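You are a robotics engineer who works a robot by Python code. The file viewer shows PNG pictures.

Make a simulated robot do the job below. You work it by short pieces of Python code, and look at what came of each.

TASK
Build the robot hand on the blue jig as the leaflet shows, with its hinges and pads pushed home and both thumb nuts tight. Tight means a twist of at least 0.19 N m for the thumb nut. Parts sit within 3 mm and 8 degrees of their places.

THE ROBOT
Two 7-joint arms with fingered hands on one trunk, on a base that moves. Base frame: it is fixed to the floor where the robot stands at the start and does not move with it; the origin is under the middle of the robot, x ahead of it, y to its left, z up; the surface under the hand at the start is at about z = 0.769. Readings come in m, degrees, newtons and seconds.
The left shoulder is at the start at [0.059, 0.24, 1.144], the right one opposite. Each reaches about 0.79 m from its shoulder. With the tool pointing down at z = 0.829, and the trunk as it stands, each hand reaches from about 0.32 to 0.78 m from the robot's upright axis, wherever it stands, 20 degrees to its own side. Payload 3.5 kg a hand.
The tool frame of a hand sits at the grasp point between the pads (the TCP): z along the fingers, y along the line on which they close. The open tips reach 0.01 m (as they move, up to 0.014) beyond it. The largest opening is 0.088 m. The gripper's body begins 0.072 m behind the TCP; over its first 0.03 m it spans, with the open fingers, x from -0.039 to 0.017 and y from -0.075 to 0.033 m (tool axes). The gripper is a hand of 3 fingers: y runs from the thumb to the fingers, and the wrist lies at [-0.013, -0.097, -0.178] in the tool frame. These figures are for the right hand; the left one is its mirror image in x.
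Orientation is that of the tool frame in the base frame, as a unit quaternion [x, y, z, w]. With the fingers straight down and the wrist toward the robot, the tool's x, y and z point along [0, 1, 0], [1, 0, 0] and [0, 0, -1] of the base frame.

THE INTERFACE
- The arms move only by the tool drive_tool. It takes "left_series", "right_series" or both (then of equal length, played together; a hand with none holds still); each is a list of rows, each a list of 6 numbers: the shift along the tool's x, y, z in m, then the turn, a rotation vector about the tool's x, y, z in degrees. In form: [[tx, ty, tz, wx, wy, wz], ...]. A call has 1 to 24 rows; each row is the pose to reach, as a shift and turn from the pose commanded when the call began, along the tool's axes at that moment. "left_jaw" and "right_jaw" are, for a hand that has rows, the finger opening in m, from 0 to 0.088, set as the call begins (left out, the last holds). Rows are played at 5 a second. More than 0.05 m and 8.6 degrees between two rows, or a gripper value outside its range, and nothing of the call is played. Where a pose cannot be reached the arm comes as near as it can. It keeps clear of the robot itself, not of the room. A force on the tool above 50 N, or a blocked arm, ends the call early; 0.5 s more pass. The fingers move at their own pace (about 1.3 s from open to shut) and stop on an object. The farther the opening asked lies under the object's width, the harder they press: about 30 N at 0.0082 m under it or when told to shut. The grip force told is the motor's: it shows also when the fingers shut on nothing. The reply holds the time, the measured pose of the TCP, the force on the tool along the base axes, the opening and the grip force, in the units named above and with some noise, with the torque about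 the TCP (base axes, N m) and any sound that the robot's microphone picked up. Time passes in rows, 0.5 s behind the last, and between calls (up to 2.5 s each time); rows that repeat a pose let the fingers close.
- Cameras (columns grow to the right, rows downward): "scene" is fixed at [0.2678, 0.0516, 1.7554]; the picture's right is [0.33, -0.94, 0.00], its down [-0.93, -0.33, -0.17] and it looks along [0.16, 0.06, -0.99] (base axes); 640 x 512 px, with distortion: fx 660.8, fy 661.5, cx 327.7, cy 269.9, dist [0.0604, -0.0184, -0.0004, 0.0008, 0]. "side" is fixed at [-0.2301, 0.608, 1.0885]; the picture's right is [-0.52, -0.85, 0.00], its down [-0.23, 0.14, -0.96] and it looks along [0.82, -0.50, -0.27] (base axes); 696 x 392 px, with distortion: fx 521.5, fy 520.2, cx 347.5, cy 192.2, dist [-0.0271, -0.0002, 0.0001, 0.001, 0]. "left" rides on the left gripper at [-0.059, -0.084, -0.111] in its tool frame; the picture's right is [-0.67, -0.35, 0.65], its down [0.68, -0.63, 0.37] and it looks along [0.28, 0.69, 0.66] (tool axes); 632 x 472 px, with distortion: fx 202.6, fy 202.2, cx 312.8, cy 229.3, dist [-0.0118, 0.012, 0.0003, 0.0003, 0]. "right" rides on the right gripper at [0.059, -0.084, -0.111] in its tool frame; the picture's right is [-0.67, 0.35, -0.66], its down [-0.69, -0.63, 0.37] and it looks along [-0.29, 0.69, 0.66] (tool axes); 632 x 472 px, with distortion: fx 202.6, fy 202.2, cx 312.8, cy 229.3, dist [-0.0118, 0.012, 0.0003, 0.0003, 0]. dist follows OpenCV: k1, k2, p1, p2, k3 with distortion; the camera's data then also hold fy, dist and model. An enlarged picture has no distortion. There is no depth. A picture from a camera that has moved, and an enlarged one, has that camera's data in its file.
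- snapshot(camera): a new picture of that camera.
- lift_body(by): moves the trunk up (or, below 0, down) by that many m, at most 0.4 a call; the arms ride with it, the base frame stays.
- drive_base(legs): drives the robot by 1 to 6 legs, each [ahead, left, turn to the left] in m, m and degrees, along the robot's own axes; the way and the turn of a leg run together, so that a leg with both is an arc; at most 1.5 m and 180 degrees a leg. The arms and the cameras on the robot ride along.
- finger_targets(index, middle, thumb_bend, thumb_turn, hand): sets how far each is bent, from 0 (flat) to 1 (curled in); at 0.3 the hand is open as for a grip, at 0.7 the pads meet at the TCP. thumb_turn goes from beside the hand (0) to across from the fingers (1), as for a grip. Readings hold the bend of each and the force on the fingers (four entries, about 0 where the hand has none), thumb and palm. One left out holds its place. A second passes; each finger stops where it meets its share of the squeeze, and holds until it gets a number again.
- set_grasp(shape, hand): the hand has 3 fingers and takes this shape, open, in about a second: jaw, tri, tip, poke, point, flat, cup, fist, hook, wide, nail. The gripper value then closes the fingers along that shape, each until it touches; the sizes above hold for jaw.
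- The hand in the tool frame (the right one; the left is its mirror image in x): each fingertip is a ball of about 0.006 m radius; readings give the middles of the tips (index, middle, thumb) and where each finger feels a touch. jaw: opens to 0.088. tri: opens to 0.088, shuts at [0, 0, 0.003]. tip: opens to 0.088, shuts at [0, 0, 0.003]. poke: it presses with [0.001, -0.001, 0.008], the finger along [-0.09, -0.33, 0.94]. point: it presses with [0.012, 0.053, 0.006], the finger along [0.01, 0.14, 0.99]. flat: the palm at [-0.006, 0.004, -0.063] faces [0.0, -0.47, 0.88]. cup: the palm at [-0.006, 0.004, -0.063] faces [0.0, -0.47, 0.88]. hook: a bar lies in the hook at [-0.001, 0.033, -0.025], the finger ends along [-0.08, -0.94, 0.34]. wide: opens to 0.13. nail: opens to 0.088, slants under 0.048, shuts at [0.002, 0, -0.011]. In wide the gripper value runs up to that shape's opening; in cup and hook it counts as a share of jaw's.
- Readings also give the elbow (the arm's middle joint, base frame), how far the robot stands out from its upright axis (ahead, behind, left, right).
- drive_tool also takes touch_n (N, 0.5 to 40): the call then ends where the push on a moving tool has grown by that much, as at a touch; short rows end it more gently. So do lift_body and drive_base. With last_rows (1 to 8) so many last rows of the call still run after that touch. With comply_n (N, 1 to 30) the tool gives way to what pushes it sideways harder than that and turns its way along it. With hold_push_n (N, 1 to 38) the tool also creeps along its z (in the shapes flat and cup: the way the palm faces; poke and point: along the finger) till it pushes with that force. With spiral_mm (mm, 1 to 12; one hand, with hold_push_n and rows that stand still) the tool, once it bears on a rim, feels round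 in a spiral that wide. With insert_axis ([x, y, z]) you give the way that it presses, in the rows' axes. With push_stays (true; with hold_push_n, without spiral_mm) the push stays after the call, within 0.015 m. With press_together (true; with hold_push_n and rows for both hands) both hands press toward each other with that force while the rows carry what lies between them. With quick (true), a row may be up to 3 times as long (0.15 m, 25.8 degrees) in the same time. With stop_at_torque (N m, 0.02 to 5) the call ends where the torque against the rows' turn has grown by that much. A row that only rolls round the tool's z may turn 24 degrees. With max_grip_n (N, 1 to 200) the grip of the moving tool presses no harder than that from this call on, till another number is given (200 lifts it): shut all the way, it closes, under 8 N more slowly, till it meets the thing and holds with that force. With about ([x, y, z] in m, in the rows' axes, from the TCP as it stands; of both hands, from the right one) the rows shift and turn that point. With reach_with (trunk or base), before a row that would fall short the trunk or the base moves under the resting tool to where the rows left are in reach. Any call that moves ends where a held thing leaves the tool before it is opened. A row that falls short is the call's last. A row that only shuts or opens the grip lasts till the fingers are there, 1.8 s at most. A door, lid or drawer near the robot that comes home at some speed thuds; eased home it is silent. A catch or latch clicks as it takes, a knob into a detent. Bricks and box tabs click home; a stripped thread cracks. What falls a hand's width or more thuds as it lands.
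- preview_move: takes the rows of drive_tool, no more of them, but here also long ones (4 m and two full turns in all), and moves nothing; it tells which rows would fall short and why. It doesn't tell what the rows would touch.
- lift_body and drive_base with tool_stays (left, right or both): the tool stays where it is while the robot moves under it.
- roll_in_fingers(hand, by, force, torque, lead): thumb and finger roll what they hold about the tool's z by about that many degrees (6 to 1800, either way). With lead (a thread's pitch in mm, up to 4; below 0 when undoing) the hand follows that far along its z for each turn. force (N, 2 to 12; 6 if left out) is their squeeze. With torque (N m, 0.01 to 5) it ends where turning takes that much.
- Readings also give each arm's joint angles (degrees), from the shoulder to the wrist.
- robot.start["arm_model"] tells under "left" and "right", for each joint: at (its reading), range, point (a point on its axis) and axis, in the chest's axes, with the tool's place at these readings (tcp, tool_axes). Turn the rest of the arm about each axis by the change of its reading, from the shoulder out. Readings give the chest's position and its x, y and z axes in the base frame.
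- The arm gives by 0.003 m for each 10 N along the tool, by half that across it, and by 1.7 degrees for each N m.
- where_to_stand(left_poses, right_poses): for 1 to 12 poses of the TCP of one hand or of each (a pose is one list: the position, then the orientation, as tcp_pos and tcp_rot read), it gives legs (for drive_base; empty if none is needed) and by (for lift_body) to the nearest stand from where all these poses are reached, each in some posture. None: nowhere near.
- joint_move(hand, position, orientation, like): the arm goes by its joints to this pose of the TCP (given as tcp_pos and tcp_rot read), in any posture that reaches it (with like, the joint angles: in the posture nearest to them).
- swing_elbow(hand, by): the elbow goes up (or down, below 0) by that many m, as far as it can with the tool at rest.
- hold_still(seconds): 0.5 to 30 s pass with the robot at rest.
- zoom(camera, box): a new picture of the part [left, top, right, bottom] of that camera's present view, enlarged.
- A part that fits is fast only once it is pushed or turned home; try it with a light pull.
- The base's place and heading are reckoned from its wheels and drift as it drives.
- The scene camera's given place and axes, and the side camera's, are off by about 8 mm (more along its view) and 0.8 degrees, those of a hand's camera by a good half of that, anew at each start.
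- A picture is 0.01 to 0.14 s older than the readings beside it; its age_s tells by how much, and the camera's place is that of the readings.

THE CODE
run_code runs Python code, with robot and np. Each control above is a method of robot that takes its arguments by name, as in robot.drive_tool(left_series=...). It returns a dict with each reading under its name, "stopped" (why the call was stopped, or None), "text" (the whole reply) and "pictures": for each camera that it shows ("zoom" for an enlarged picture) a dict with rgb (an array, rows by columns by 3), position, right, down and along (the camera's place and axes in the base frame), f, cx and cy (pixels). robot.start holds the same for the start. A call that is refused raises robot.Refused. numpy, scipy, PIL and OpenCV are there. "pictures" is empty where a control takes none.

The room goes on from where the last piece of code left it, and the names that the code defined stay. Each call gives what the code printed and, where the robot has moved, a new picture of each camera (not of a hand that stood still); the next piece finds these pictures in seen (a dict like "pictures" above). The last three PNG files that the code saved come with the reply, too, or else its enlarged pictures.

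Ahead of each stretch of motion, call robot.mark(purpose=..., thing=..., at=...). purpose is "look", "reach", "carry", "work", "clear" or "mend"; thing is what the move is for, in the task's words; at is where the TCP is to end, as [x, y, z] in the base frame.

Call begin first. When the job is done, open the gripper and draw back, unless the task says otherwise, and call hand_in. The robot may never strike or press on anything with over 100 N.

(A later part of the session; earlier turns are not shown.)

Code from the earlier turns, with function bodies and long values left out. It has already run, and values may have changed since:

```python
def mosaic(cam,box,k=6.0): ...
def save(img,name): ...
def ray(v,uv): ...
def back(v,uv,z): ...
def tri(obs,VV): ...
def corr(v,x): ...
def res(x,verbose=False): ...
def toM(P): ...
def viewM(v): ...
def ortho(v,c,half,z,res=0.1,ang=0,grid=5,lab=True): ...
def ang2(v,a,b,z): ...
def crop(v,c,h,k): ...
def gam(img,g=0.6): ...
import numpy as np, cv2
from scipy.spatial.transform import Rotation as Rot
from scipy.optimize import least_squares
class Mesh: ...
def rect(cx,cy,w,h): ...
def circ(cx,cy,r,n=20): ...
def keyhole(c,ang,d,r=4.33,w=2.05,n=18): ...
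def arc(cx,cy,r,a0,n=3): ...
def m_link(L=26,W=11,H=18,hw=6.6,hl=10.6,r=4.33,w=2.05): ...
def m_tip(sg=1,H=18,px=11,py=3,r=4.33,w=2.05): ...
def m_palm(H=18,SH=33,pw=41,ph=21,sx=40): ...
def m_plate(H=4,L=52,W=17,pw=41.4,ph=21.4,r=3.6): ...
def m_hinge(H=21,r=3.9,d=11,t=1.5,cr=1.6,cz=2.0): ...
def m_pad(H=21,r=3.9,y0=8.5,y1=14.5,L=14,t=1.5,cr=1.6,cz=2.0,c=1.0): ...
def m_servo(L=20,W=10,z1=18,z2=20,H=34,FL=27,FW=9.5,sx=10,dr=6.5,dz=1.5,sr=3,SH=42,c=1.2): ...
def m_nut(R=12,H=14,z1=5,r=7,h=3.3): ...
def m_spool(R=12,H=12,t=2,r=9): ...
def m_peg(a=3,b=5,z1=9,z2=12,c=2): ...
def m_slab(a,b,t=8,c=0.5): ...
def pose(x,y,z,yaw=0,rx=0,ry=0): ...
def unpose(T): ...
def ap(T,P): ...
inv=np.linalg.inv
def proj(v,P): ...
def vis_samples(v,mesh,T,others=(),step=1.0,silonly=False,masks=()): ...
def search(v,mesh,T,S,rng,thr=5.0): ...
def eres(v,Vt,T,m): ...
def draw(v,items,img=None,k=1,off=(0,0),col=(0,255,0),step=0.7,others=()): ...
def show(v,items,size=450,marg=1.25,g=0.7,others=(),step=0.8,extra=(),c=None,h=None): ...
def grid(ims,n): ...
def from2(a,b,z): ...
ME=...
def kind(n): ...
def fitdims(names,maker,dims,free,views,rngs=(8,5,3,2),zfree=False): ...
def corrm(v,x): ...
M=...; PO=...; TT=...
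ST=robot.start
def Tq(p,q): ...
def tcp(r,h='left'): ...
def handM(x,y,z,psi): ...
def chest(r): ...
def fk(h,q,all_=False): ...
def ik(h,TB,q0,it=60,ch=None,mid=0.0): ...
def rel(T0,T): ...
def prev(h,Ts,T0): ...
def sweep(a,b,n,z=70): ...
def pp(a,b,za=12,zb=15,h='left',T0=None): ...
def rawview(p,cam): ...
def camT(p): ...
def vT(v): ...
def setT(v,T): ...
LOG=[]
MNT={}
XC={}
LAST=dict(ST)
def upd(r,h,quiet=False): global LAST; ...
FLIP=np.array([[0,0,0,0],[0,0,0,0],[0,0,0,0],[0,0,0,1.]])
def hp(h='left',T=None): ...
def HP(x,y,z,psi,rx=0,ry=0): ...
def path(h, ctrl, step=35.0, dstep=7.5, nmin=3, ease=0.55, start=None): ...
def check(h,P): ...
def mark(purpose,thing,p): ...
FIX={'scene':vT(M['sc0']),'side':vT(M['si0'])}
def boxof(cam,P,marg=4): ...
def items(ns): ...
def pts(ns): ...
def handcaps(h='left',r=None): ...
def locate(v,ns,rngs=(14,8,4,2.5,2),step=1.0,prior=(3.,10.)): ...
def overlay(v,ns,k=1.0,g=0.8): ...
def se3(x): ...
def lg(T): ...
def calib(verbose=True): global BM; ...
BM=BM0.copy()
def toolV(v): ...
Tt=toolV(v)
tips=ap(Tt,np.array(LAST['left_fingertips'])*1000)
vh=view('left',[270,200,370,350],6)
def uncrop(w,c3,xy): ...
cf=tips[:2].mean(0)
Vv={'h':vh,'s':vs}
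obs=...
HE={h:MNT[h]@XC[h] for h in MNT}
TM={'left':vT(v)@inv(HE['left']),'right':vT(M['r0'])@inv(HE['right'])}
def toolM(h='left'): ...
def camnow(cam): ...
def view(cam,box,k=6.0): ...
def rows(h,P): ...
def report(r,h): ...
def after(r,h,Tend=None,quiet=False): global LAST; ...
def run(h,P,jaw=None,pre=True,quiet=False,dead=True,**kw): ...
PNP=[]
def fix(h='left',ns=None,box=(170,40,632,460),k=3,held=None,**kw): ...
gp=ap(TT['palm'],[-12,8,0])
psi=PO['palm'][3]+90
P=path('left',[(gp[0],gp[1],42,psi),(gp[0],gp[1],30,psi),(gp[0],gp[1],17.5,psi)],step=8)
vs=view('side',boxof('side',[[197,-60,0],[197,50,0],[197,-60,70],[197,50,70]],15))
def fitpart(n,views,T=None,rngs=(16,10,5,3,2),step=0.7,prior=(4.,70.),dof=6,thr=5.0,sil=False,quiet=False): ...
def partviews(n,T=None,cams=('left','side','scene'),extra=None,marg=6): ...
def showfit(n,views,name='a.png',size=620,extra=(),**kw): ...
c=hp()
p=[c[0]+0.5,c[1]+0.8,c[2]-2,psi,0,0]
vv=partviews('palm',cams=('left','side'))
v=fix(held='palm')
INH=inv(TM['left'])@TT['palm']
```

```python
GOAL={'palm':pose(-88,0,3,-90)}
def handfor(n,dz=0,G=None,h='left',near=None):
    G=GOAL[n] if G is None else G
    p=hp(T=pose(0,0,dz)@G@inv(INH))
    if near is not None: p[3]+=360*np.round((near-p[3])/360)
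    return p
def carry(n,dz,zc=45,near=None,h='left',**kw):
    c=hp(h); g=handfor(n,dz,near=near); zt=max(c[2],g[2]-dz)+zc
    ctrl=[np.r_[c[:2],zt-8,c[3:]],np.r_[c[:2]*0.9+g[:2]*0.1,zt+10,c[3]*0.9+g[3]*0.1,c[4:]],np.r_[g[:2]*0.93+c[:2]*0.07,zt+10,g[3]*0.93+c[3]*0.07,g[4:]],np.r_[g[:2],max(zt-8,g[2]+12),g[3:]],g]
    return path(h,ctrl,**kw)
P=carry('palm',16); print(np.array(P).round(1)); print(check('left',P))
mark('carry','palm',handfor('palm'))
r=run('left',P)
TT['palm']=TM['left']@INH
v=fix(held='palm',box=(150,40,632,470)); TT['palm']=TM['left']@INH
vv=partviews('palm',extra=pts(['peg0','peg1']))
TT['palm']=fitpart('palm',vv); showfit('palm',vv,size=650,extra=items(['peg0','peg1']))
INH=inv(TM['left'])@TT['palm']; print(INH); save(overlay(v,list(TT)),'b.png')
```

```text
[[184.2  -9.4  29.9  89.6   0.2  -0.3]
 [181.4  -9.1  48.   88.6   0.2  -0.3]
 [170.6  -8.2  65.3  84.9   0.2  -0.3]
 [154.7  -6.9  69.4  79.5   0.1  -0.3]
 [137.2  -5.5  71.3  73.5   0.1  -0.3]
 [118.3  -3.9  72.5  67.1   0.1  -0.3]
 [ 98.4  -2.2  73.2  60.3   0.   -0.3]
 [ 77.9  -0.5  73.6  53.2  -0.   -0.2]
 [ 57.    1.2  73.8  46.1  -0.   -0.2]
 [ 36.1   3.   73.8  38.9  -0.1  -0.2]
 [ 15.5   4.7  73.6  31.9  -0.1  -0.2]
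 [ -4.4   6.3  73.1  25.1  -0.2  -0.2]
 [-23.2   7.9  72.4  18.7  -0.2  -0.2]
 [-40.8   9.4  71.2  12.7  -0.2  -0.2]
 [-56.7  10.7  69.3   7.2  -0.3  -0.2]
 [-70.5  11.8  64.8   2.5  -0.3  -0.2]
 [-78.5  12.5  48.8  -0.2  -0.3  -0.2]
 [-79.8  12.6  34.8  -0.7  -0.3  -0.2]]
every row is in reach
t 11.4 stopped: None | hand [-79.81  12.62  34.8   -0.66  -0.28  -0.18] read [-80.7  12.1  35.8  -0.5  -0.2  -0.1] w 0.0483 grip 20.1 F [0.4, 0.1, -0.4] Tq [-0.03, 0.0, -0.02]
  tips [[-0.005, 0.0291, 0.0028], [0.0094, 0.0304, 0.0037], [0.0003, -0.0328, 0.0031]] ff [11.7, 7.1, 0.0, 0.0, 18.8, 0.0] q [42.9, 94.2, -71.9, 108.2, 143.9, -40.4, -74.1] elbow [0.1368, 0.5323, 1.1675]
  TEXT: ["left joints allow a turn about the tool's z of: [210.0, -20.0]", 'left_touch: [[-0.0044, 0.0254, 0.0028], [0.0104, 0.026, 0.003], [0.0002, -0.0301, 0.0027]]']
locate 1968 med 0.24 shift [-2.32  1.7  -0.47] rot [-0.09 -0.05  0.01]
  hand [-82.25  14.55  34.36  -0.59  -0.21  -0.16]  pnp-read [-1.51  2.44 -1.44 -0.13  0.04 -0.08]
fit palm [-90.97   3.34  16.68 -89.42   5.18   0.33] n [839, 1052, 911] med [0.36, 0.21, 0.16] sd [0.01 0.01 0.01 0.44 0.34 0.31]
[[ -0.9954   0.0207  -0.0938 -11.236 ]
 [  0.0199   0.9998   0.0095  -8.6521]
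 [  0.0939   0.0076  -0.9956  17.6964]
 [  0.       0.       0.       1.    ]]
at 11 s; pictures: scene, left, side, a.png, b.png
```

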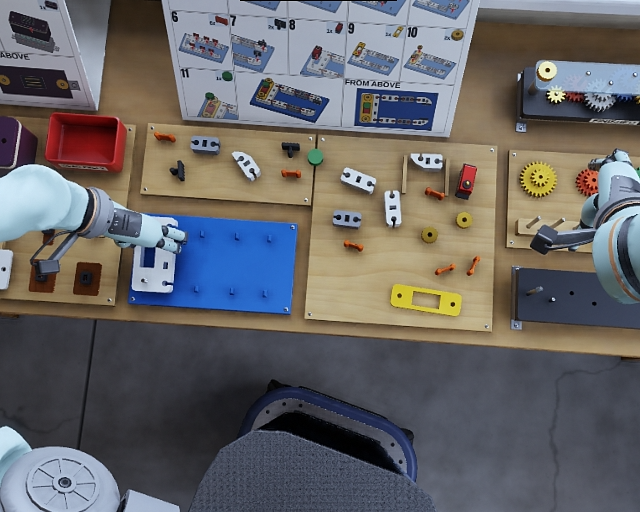

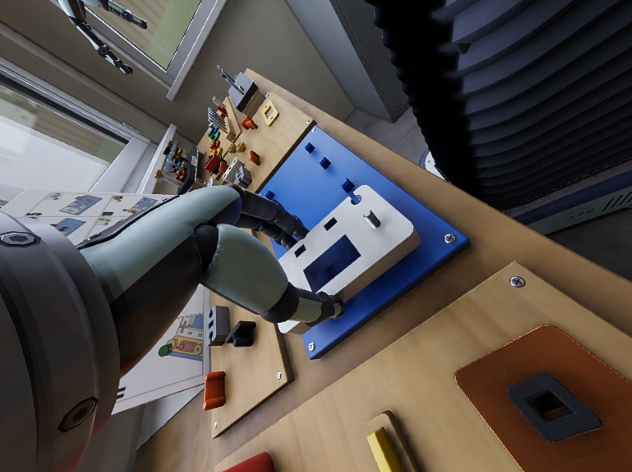

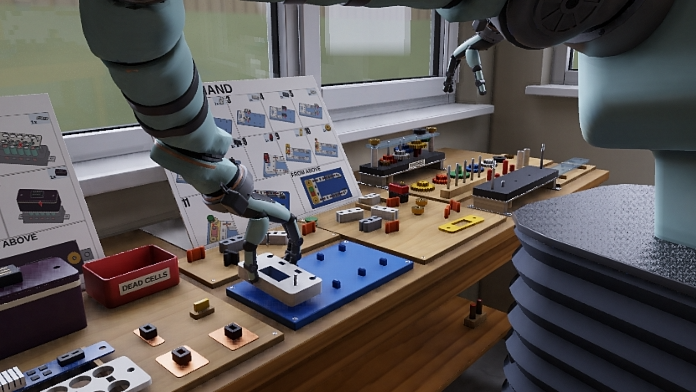

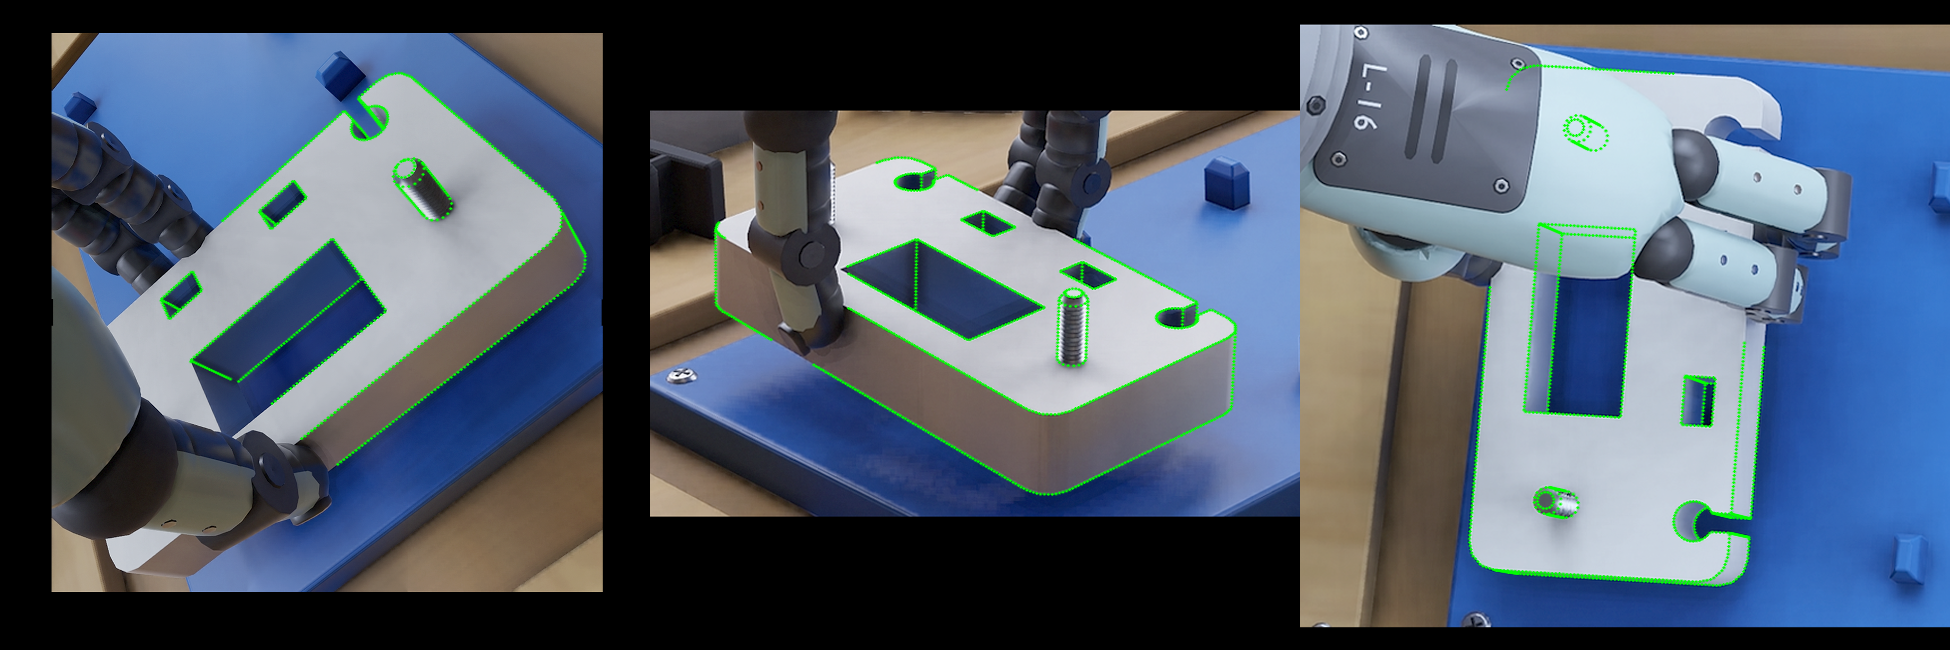

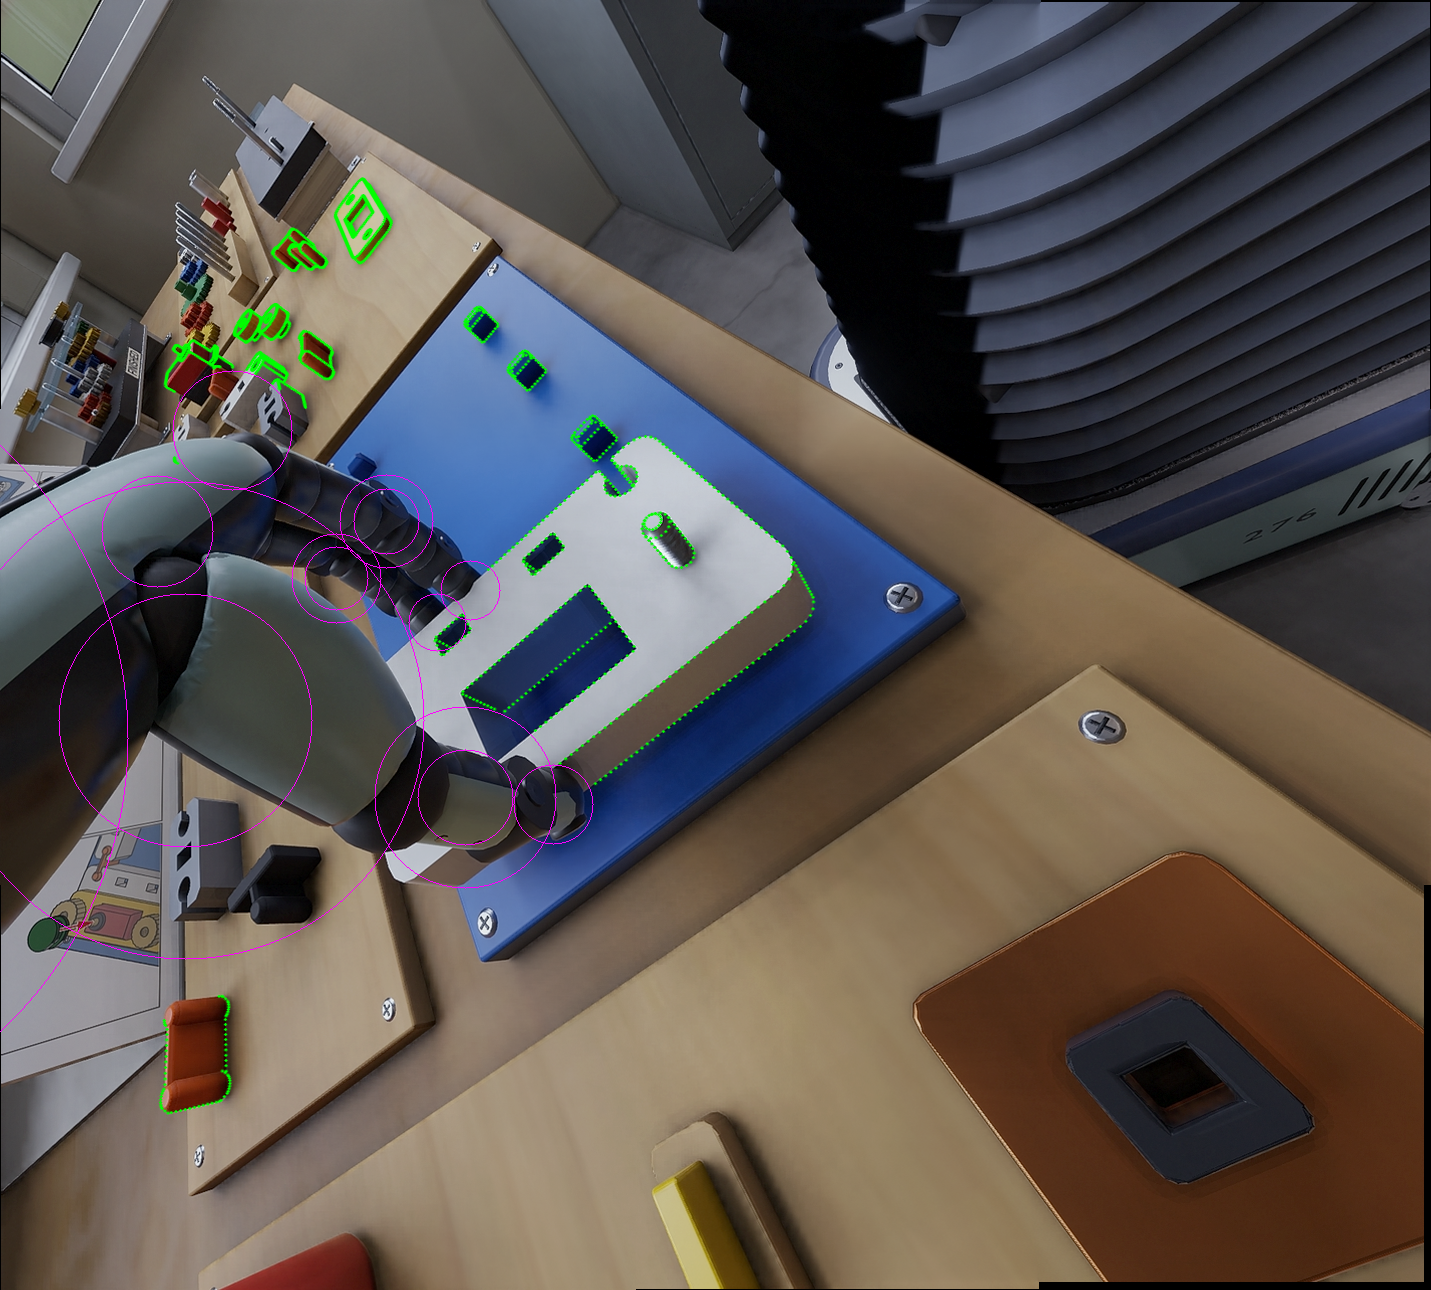

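```python
def line(h,g,n=3,ease=0.5):
    c=hp(h); g=np.array(list(g)+[0]*(6-len(g)),float); g[3]+=360*np.round((c[3]-g[3])/360)
    x=np.arange(1,n+1)/n; u=(1-ease)*x+ease*(3*x*x-2*x**3); return [c+(g-c)*t for t in u]
def measure(n,cams=('left','side','scene'),ext=(),dofix=True,size=600,h='left',fk_=None,**kw):
    global INH
    TT[n]=TM[h]@INH
    if dofix: fix(h,held=n,**(fk_ or dict(box=(150,40,632,470)))); TT[n]=TM[h]@INH
    vv=partviews(n,cams=cams,extra=pts(ext) if ext else None)
    TT[n]=fitpart(n,vv,**kw); showfit(n,vv,size=size,extra=items(ext))
    INH=inv(TM[h])@TT[n]; print('  in hand',unpose(FLIP@INH).round(2)); return vv
g=handfor('palm',13); print(g)
r=run('left',line('left',g,3))
vv=measure('palm',ext=['peg0','peg1'])
```

```text
[-79.251   12.6738  32.6463  -1.1677  -5.3896  -0.4344]
t 12.4 stopped: None | hand [-79.25  12.67  32.65  -1.17  -5.39  -0.43] read [-76.6  11.2  33.3  -1.4  -5.7  -0.4] w 0.0483 grip 19.6 F [-0.6, 0.3, -1.4] Tq [-0.04, 0.01, -0.03]
  tips [[-0.005, 0.0291, 0.0028], [0.0094, 0.0304, 0.0037], [0.0003, -0.0328, 0.0031]] ff [11.7, 7.1, 0.0, 0.0, 18.8, 0.0] q [44.6, 91.5, -72.2, 104.4, 147.5, -48.0, -70.4] elbow [0.152, 0.5278, 1.1505]
  TEXT: ["left joints allow a turn about the tool's z of: [200.0, -30.0]", 'left_touch: [[-0.0049, 0.0263, 0.0035], [0.0097, 0.0259, 0.0024], [0.0002, -0.0302, 0.0036]]']
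locate 2273 med 0.27 shift [1.13 0.82 0.3 ] rot [ 0.36  0.11 -0.01]
  hand [-77.52  12.71  33.07  -1.42  -5.6   -0.61]  pnp-read [-0.9   1.47 -0.23 -0.05  0.14 -0.21]
fit palm [-86.25  -0.02  16.4  -90.23  -0.15  -0.21] n [846, 1053, 930] med [0.47, 0.17, 0.17] sd [0.01 0.01 0.01 0.42 0.32 0.31]
  in hand [ -8.63 -11.26 -17.73 -88.81   5.44   0.53]
at 12 s; pictures: scene, left, side, a.png
```

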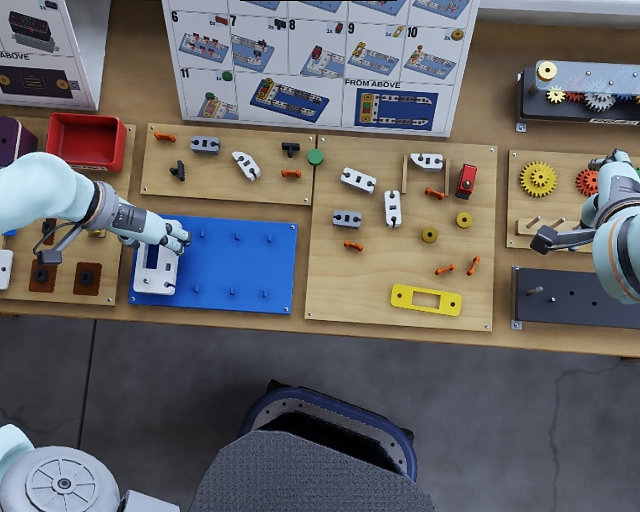

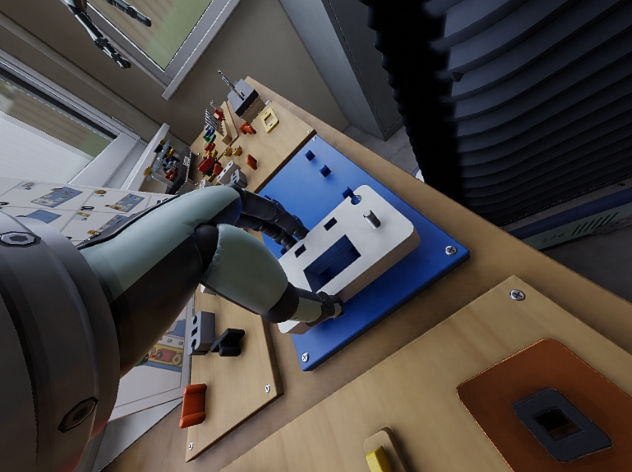

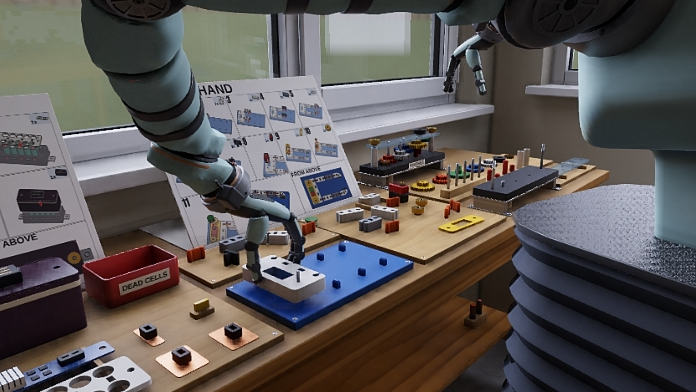

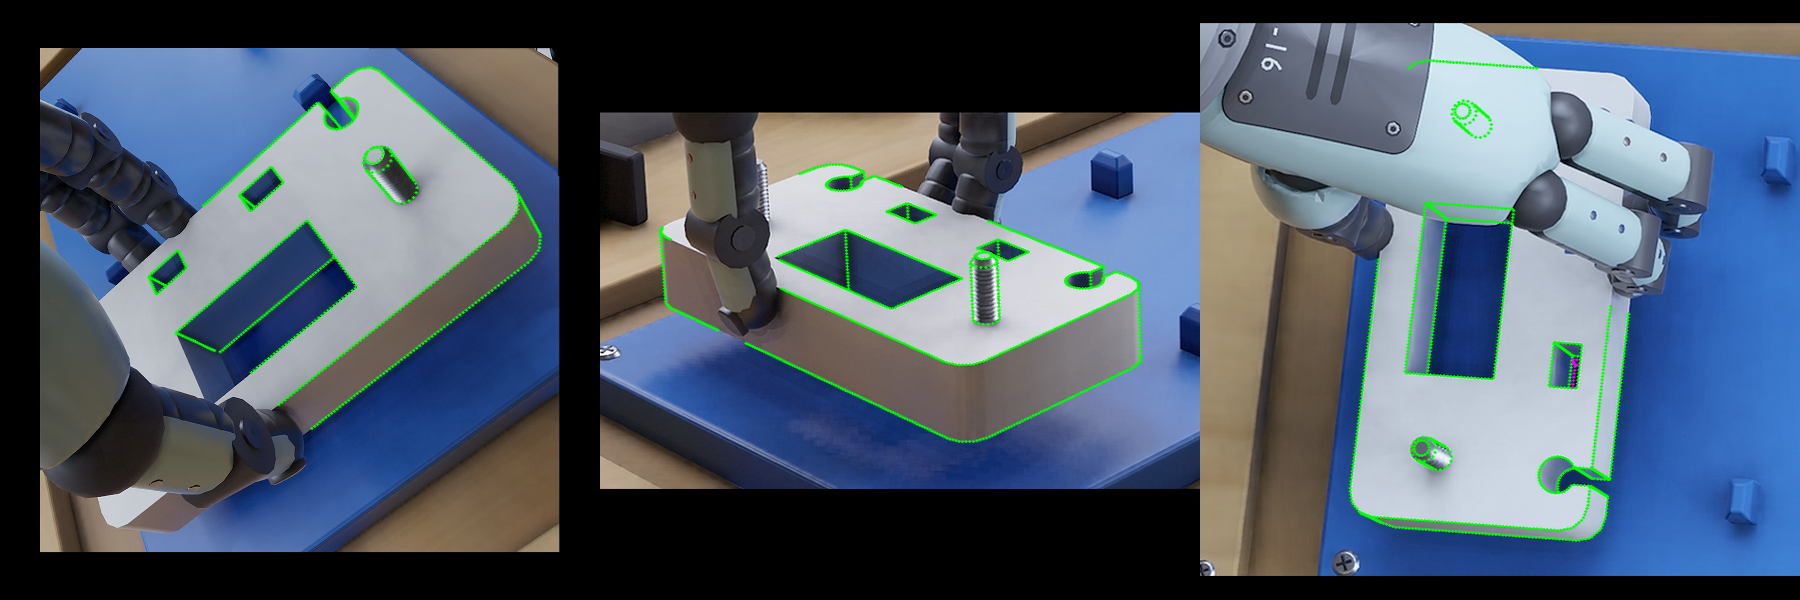

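```python
def descend(n,gain=0.75,over=1.0,first=1.0,step=3.5,h='left',G=None):
    c=hp(h); g=handfor(n,0,G,near=c[3]); e=g-c; t=c+e*gain; t[2]=g[2]-over
    z0=c[2]-first; N=max(1,int(np.ceil((z0-t[2])/step)))
    return [np.r_[t[:2],z,t[3:]] for z in np.linspace(z0,t[2],N+1)]
P=descend('palm'); print(np.array(P).round(2))
r=run('left',P,touch_n=6)
vv=measure('palm',ext=['peg0','peg1'])
```

```text
[[-78.83  12.72  32.07  -1.25  -5.48  -0.46]
 [-78.83  12.72  28.72  -1.25  -5.48  -0.46]
 [-78.83  12.72  25.37  -1.25  -5.48  -0.46]
 [-78.83  12.72  22.02  -1.25  -5.48  -0.46]
 [-78.83  12.72  18.67  -1.25  -5.48  -0.46]]
t 13.7 stopped: None | hand [-78.83  12.72  18.67  -1.25  -5.48  -0.46] read [-78.7  10.9  19.6  -1.3  -5.6  -0.5] w 0.0483 grip 20.1 F [-1.2, 1.2, 1.7] Tq [0.03, 0.02, -0.02]
  tips [[-0.004, 0.0283, 0.003], [0.0094, 0.0304, 0.0037], [0.0003, -0.0328, 0.0031]] ff [11.4, 7.1, 0.0, 0.1, 20.3, 0.0] q [43.3, 89.7, -72.2, 102.6, 147.1, -47.4, -71.8] elbow [0.1497, 0.5315, 1.1458]
  TEXT: ["left joints allow a turn about the tool's z of: [200.0, -30.0]", 'left_touch: [[-0.0057, 0.0259, 0.0033], [0.0099, 0.0257, 0.0031], [0.0005, -0.0294, 0.0033]]']
locate 2550 med 0.26 shift [-0.55  0.59  1.01] rot [ 0.22  0.03 -0.05]
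  hand [-79.    12.89  19.79  -1.36  -5.62  -0.6 ]  pnp-read [-0.31  1.99  0.19 -0.1   0.03 -0.07]
fit palm [-87.89   0.42   3.15 -90.35   0.14  -0.18] n [834, 1046, 907] med [0.43, 0.19, 0.17] sd [0.01 0.01 0.01 0.45 0.37 0.34]
  in hand [ -8.81 -11.   -17.68 -89.     5.75   0.56]
at 14 s; pictures: scene, left, side, a.png
```

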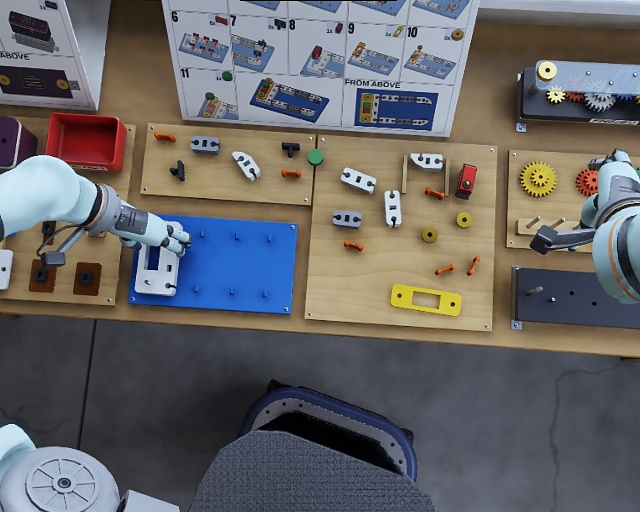

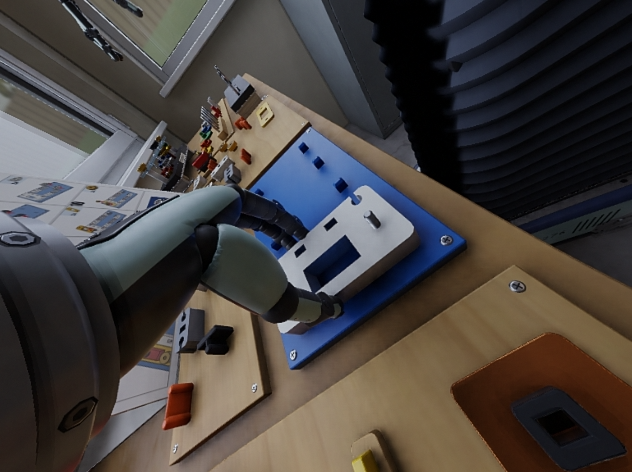

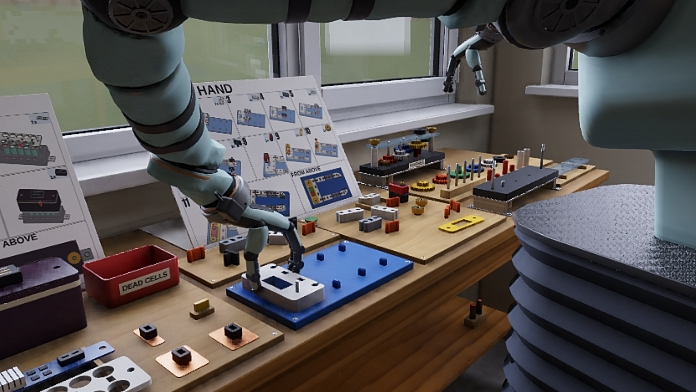

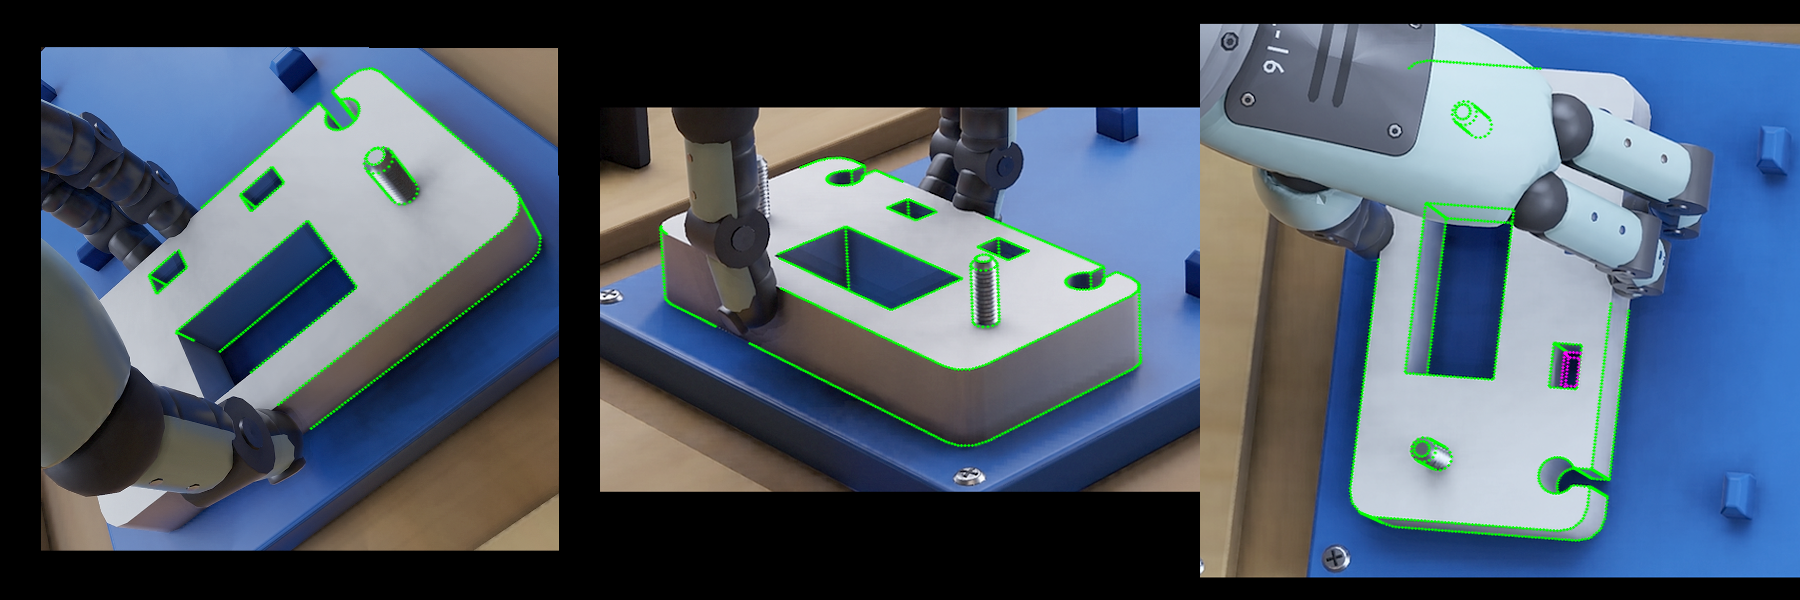

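```python
CM={h:TM[h].copy() for h in TM}; KG=0.7
def cp(h='left'): return hp(T=CM[h])
def rows(h,P): return [rel(CM[h],HP(*p)) for p in P]
_after=after
def after(r,h,Tend=None,quiet=False):
    r=_after(r,h,Tend,quiet); CM[h]=TM[h].copy(); CM[h+'0']=CM[h].copy(); CM[h+'ok']=(Tend is not None and not r['stopped']); return r
def fix(h='left',ns=None,box=(150,40,632,470),k=3,held=None,K=None,**kw):
    v=view(h,box,k); ns=[n for n in TT if n!=held] if ns is None else ns
    locate(v,ns,**kw); TM[h]=vT(v)@inv(HE[h]); v['caps']=handcaps(h)
    C0=CM.get(h+'0',CM[h]); d=lg(inv(C0)@TM[h]); K=(KG if CM.get(h+'ok') else 1.0) if K is None else K
    CM[h]=C0@se3(d*K)
    PNP.append((h,TM[h].copy(),tcp(LAST,h),v['rep'],v['info'],C0.copy())); print('  hand',hp(h).round(2),' err',(hp(h)-hp(T=C0)).round(2))
    return v
def unw(p,ref): p=np.array(p,float); p[3]+=360*np.round((ref-p[3])/360); return p
def graspat(n,loc=(0,0),z=15,dpsi=90,xoff=1.0):
    c=ap(TT[n],[loc[0],loc[1],0]); psi=unpose(TT[n])[3]+dpsi; X=HP(0,0,0,psi)[:3,0]
    return np.array([c[0]-xoff*X[0],c[1]-xoff*X[1],z,psi,0,0])
def reachpath(g,zc=70,h='left',**kw):
    c=cp(h); zt=max(zc,c[2])
    ctrl=[np.r_[c[:2]*0.85+g[:2]*0.15,zt+8,c[3]*0.85+g[3]*0.15,c[4:]*0.7],np.r_[g[:2]*0.93+c[:2]*0.07,zt+8,g[3]*0.95+c[3]*0.05,g[4:]],np.r_[g[:2],g[2]+40,g[3:]],np.r_[g[:2],g[2]+18,g[3:]],g]
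    return path(h,ctrl,start=c,**kw)
def release(thing,jaw,up=38,h='left',wait=2):
    c=cp(h); P=[c]*wait+[c+[0,0,z,0,0,0] for z in np.array([0.15,0.5,1.0])*up]
    mark('clear',thing,P[-1]); return run(h,P,jaw=jaw)
def settle(n,cams=('left','side','scene'),name='b.png',size=500,**kw):
    vv=partviews(n,cams=cams); TT[n]=fitpart(n,vv,**kw); showfit(n,vv,name,size); return vv
r=release('palm',66,wait=3)
g=graspat('W1',z=16.5); print(g)
P=reachpath(g); print(np.array(P).round(1))
mark('reach','white link',g)
r=run('left',P,jaw=38)
v=fix(); save(overlay(v,list(TT),0.8),'a.png')
settle('palm',cams=('side','scene'),rngs=(5,3,2));
```

```text
t 16.2 stopped: None | hand [-79.    12.89  57.79  -1.36  -5.62  -0.6 ] read [-77.1  11.1  58.4  -1.4  -5.6  -0.4] w 0.0665 grip 0.0 F [-1.0, 0.4, -0.6] Tq [0.04, -0.01, 0.01]
  tips [[-0.0053, 0.0392, 0.0031], [0.0104, 0.0383, 0.0048], [-0.0001, -0.0395, 0.0031]] ff [0.1, 0.0, 0.0, 0.0, 0.0, 0.0] q [45.3, 94.7, -70.3, 107.0, 148.2, -49.8, -67.9] elbow [0.1413, 0.5318, 1.1711]
  TEXT: ["left joints allow a turn about the tool's z of: [210.0, -30.0]"]
[211.5745 140.9436  16.5     71.7216   0.       0.    ]
[[-66.9  18.2  62.6   1.7  -5.2  -0.6]
 [-50.7  25.4  67.2   5.8  -4.7  -0.5]
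 [-31.   34.   71.   10.8  -4.2  -0.4]
 [ -8.6  43.9  74.1  16.6  -3.6  -0.4]
 [ 16.   54.8  76.2  22.9  -3.1  -0.3]
 [ 42.2  66.3  77.4  29.6  -2.6  -0.3]
 [ 69.3  78.2  78.   36.6  -2.1  -0.2]
 [ 96.7  90.3  77.9  43.7  -1.6  -0.2]
 [123.9 102.3  77.4  50.7  -1.2  -0.1]
 [150.3 114.   76.4  57.4  -0.7  -0.1]
 [175.5 125.   74.3  63.7  -0.3  -0. ]
 [199.  135.4  69.   69.4  -0.   -0. ]
 [211.1 140.7  50.2  71.6   0.    0. ]
 [211.6 140.9  30.9  71.7   0.    0. ]
 [211.6 140.9  16.5  71.7   0.    0. ]]
t 20.3 stopped: None | hand [211.57 140.94  16.5   71.72   0.     0.  ] read [212.  140.9  13.7  71.8   0.3   0.3] w 0.0383 grip 0.1 F [-0.7, 0.6, -0.6] Tq [0.01, 0.04, -0.01]
  tips [[-0.0051, 0.0245, 0.0033], [0.0091, 0.0254, 0.003], [0.001, -0.0262, 0.0026]] ff [0.0, 0.0, 0.0, 0.1, 0.0, 0.0] q [67.9, 41.6, -77.3, 91.1, 52.4, -72.4, 97.6] elbow [0.3268, 0.3615, 1.0496]
  TEXT: ["left joints allow a turn about the tool's z of: [40.0, -70.0]"]
locate 2856 med 0.24 shift [ 1.92  1.31 -4.26] rot [-0.09 -0.38  0.22]
  hand [212.74 142.73  12.89  71.77   0.26   0.36]  err [ 1.16  1.78 -3.61  0.05  0.26  0.36]
fit palm [-87.94   0.39   3.01 -90.42   0.02  -0.02] n [1307, 1226] med [0.2, 0.15] sd [0.01 0.01 0.01 0.47 0.3  0.35]
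at 20 s; pictures: scene, left, side, a.png, b.png
```

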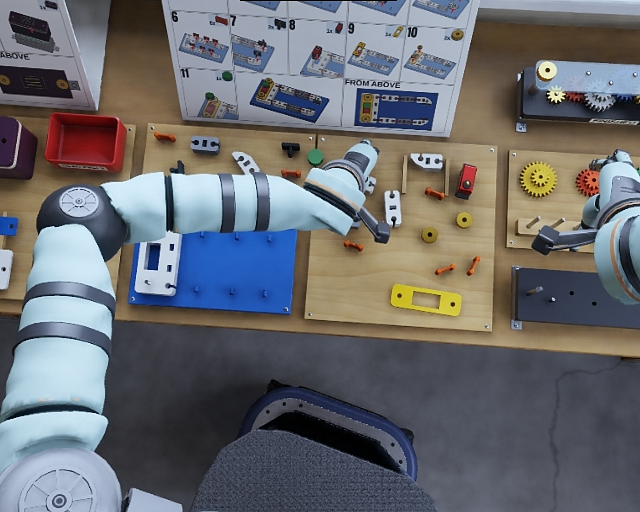

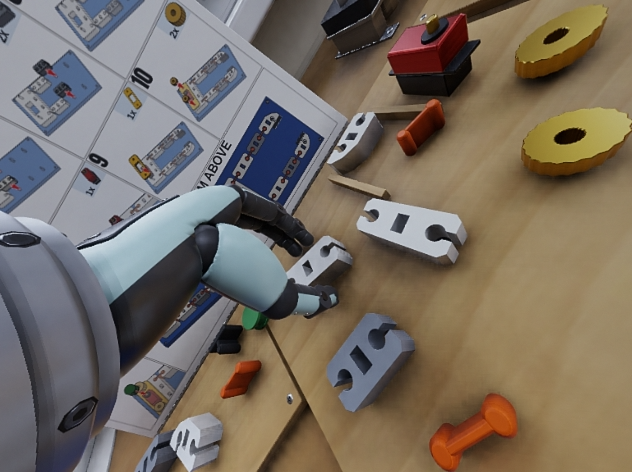

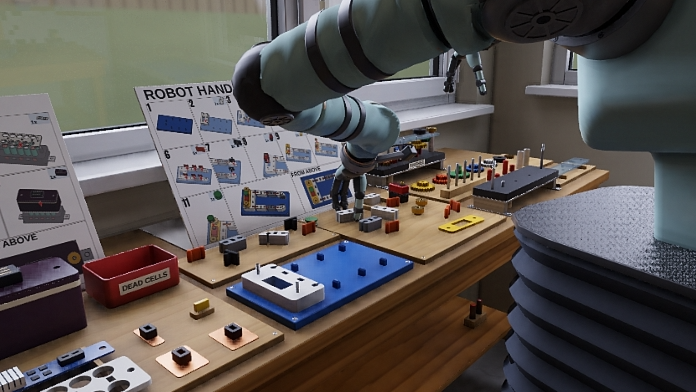

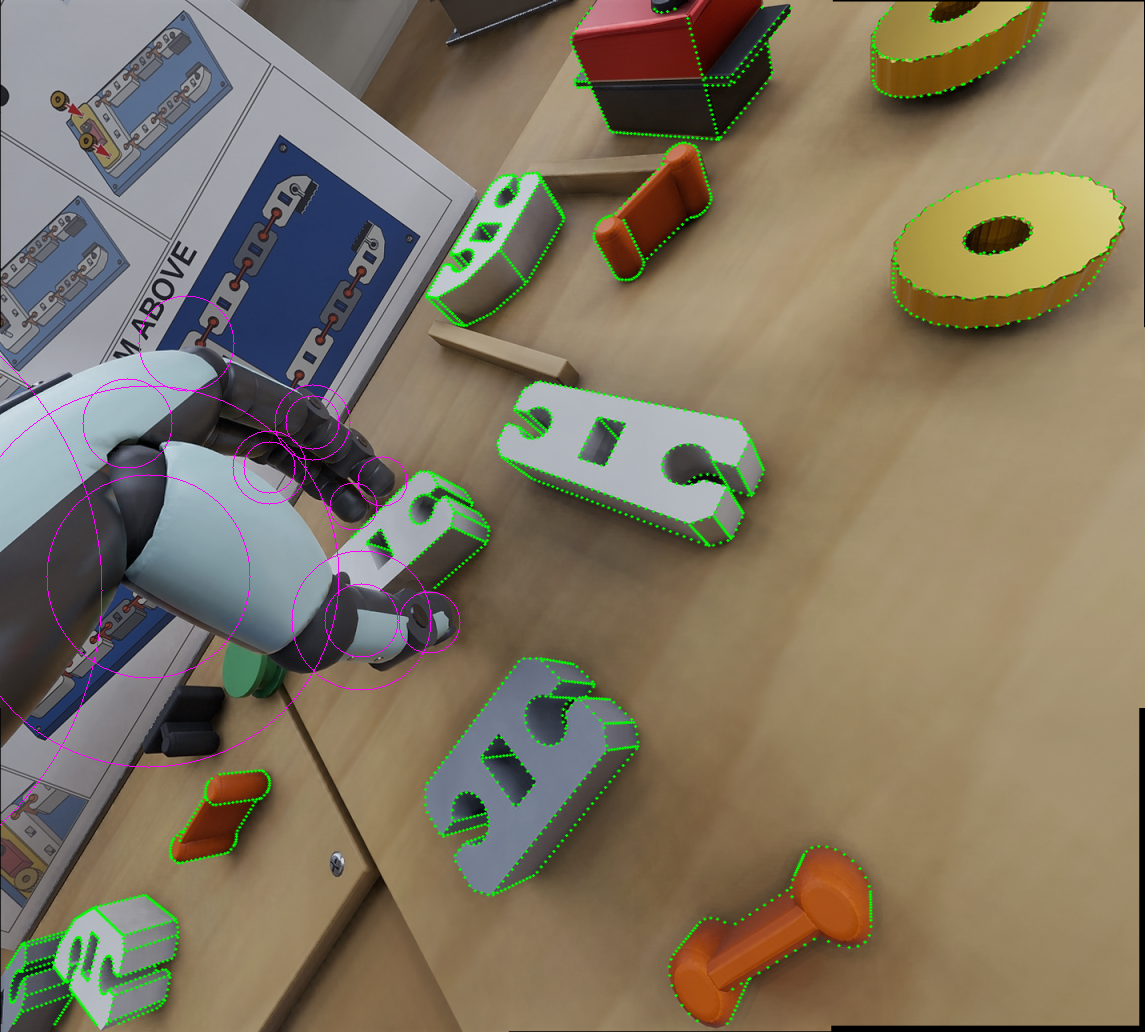

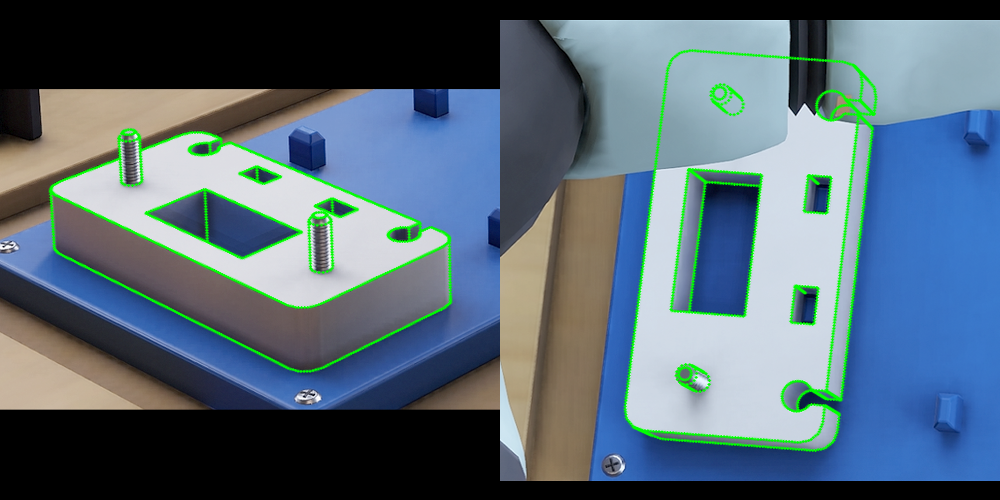

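```python
T1=HP(199.8065,-7.2921,56.1065,89.2123,0.1577,0.1714)
tg=[l[3] for l in LOG[1:]]; tr=[T1]+[p[1] for p in PNP]
print(len(tg),len(tr))
D=[inv(tr[i])@tg[i] for i in range(5)]+[inv(tr[5])@tg[6]]
Ck=[T1]
for d in D: Ck.append(Ck[-1]@d)
def errw(T,Cc): return np.r_[T[:3,3]-Cc[:3,3],np.degrees(Rot.from_matrix(T[:3,:3]@Cc[:3,:3].T).as_rotvec())]
def rG(x): return np.concatenate([errw(t,se3(x)@c)/[1,1,1,.2,.2,.2] for t,c in zip(tr,Ck)])
s=least_squares(rG,np.zeros(6)); print(s.x)
for t,c in zip(tr,Ck): print(hp(T=t).round(1),errw(t,se3(s.x)@c).round(2))
print('pnp - reading, pnp - camera-reading')
for p in PNP: print(errw(p[1],inv(BM)@p[2]).round(2),errw(p[1],inv(BM)@p[3]@inv(MNT['left'])).round(2))
for l in LOG: print(l[4]['chest position'],l[4]['robot x, y, heading'],l[4]['chest axes'][0],l[4]['right_tcp_pos'])
```

```text
7 7
[-1.3483 -1.6552 -0.1632 -4.2189 -2.0489  4.8603]
[199.8  -7.3  56.1  89.2   0.2   0.2] [ 1.43  0.45 -0.27  0.24  0.12 -0.28]
[184.   -9.4  18.7  89.8  -0.3   0.1] [ 0.25 -0.42  0.94 -0.09  0.27 -0.04]
[184.7  -9.4  15.8  89.7   0.2  -0.3] [ 0.41 -1.2   0.04  0.07 -0.02  0.19]
[-82.3  14.6  34.4  -0.6  -0.2  -0.2] [-2.11 -0.15 -0.46  0.14  0.01  0.26]
[-77.5  12.7  33.1  -1.4  -5.6  -0.6] [-0.37 -0.09 -0.04 -0.07 -0.19  0.01]
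[-79.   12.9  19.8  -1.4  -5.6  -0.6] [-0.5   0.07  1.07 -0.2  -0.34 -0.1 ]
[212.7 142.7  12.9  71.8   0.3   0.4] [ 0.9   1.34 -1.27  0.06  0.02 -0.05]
pnp - reading, pnp - camera-reading
[ 0.32  1.97 -1.81  0.06  0.01 -0.03] [ 1.42 -0.07 -0.29 -0.09 -0.08  0.07]
[ 2.19  1.85 -0.71  0.04  0.06 -0.12] [ 1.92 -0.22 -0.77 -0.11 -0.06 -0.01]
[-1.51  2.44 -1.44  0.04 -0.08 -0.13] [-0.73  2.93 -1.04  0.12  0.01  0.05]
[-0.9   1.47 -0.23  0.14 -0.21 -0.04] [-0.54  1.3  -0.32  0.06  0.04  0.01]
[-0.31  1.99  0.19  0.03 -0.08 -0.1 ] [-0.51  0.7  -0.32 -0.08 -0.06  0.1 ]
[ 0.71  1.84 -0.81  0.01  0.1   0.02] [ 1.83  0.74 -0.11  0.03 -0.01  0.05]
[0.0149, -0.0013, 1.148] [-0.003, 0.0039, 0.0] [0.9898, 0.0001, -0.1421] [0.5574, -0.1627, 1.0005]
[0.0149, -0.0012, 1.148] [-0.003, 0.0039, 0.0] [0.9898, 0.0, -0.1421] [0.5574, -0.1626, 1.0005]
[0.015, -0.0012, 1.148] [-0.003, 0.0039, 0.0] [0.9898, 0.0, -0.1422] [0.5575, -0.1626, 1.0005]
[0.0137, 0.0004, 1.1522] [-0.003, 0.0039, 0.0] [0.9903, -0.0002, -0.1388] [0.5573, -0.1625, 0.9996]
[0.0139, 0.0004, 1.1522] [-0.003, 0.0039, 0.0] [0.9903, -0.0001, -0.139] [0.5573, -0.1625, 0.9996]
[0.0135, 0.0005, 1.1522] [-0.003, 0.0039, 0.0] [0.9904, -0.0001, -0.1386] [0.5571, -0.1624, 0.9999]
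[0.0135, 0.0001, 1.1522] [-0.003, 0.0039, 0.0] [0.9903, -0.0001, -0.1387] [0.5572, -0.1628, 0.9996]
[0.0149, -0.0011, 1.1493] [-0.003, 0.0039, 0.0] [0.9898, 0.0, -0.1425] [0.558, -0.1642, 1.0006]
at 20 s; pictures: none, as the robot has not moved
```

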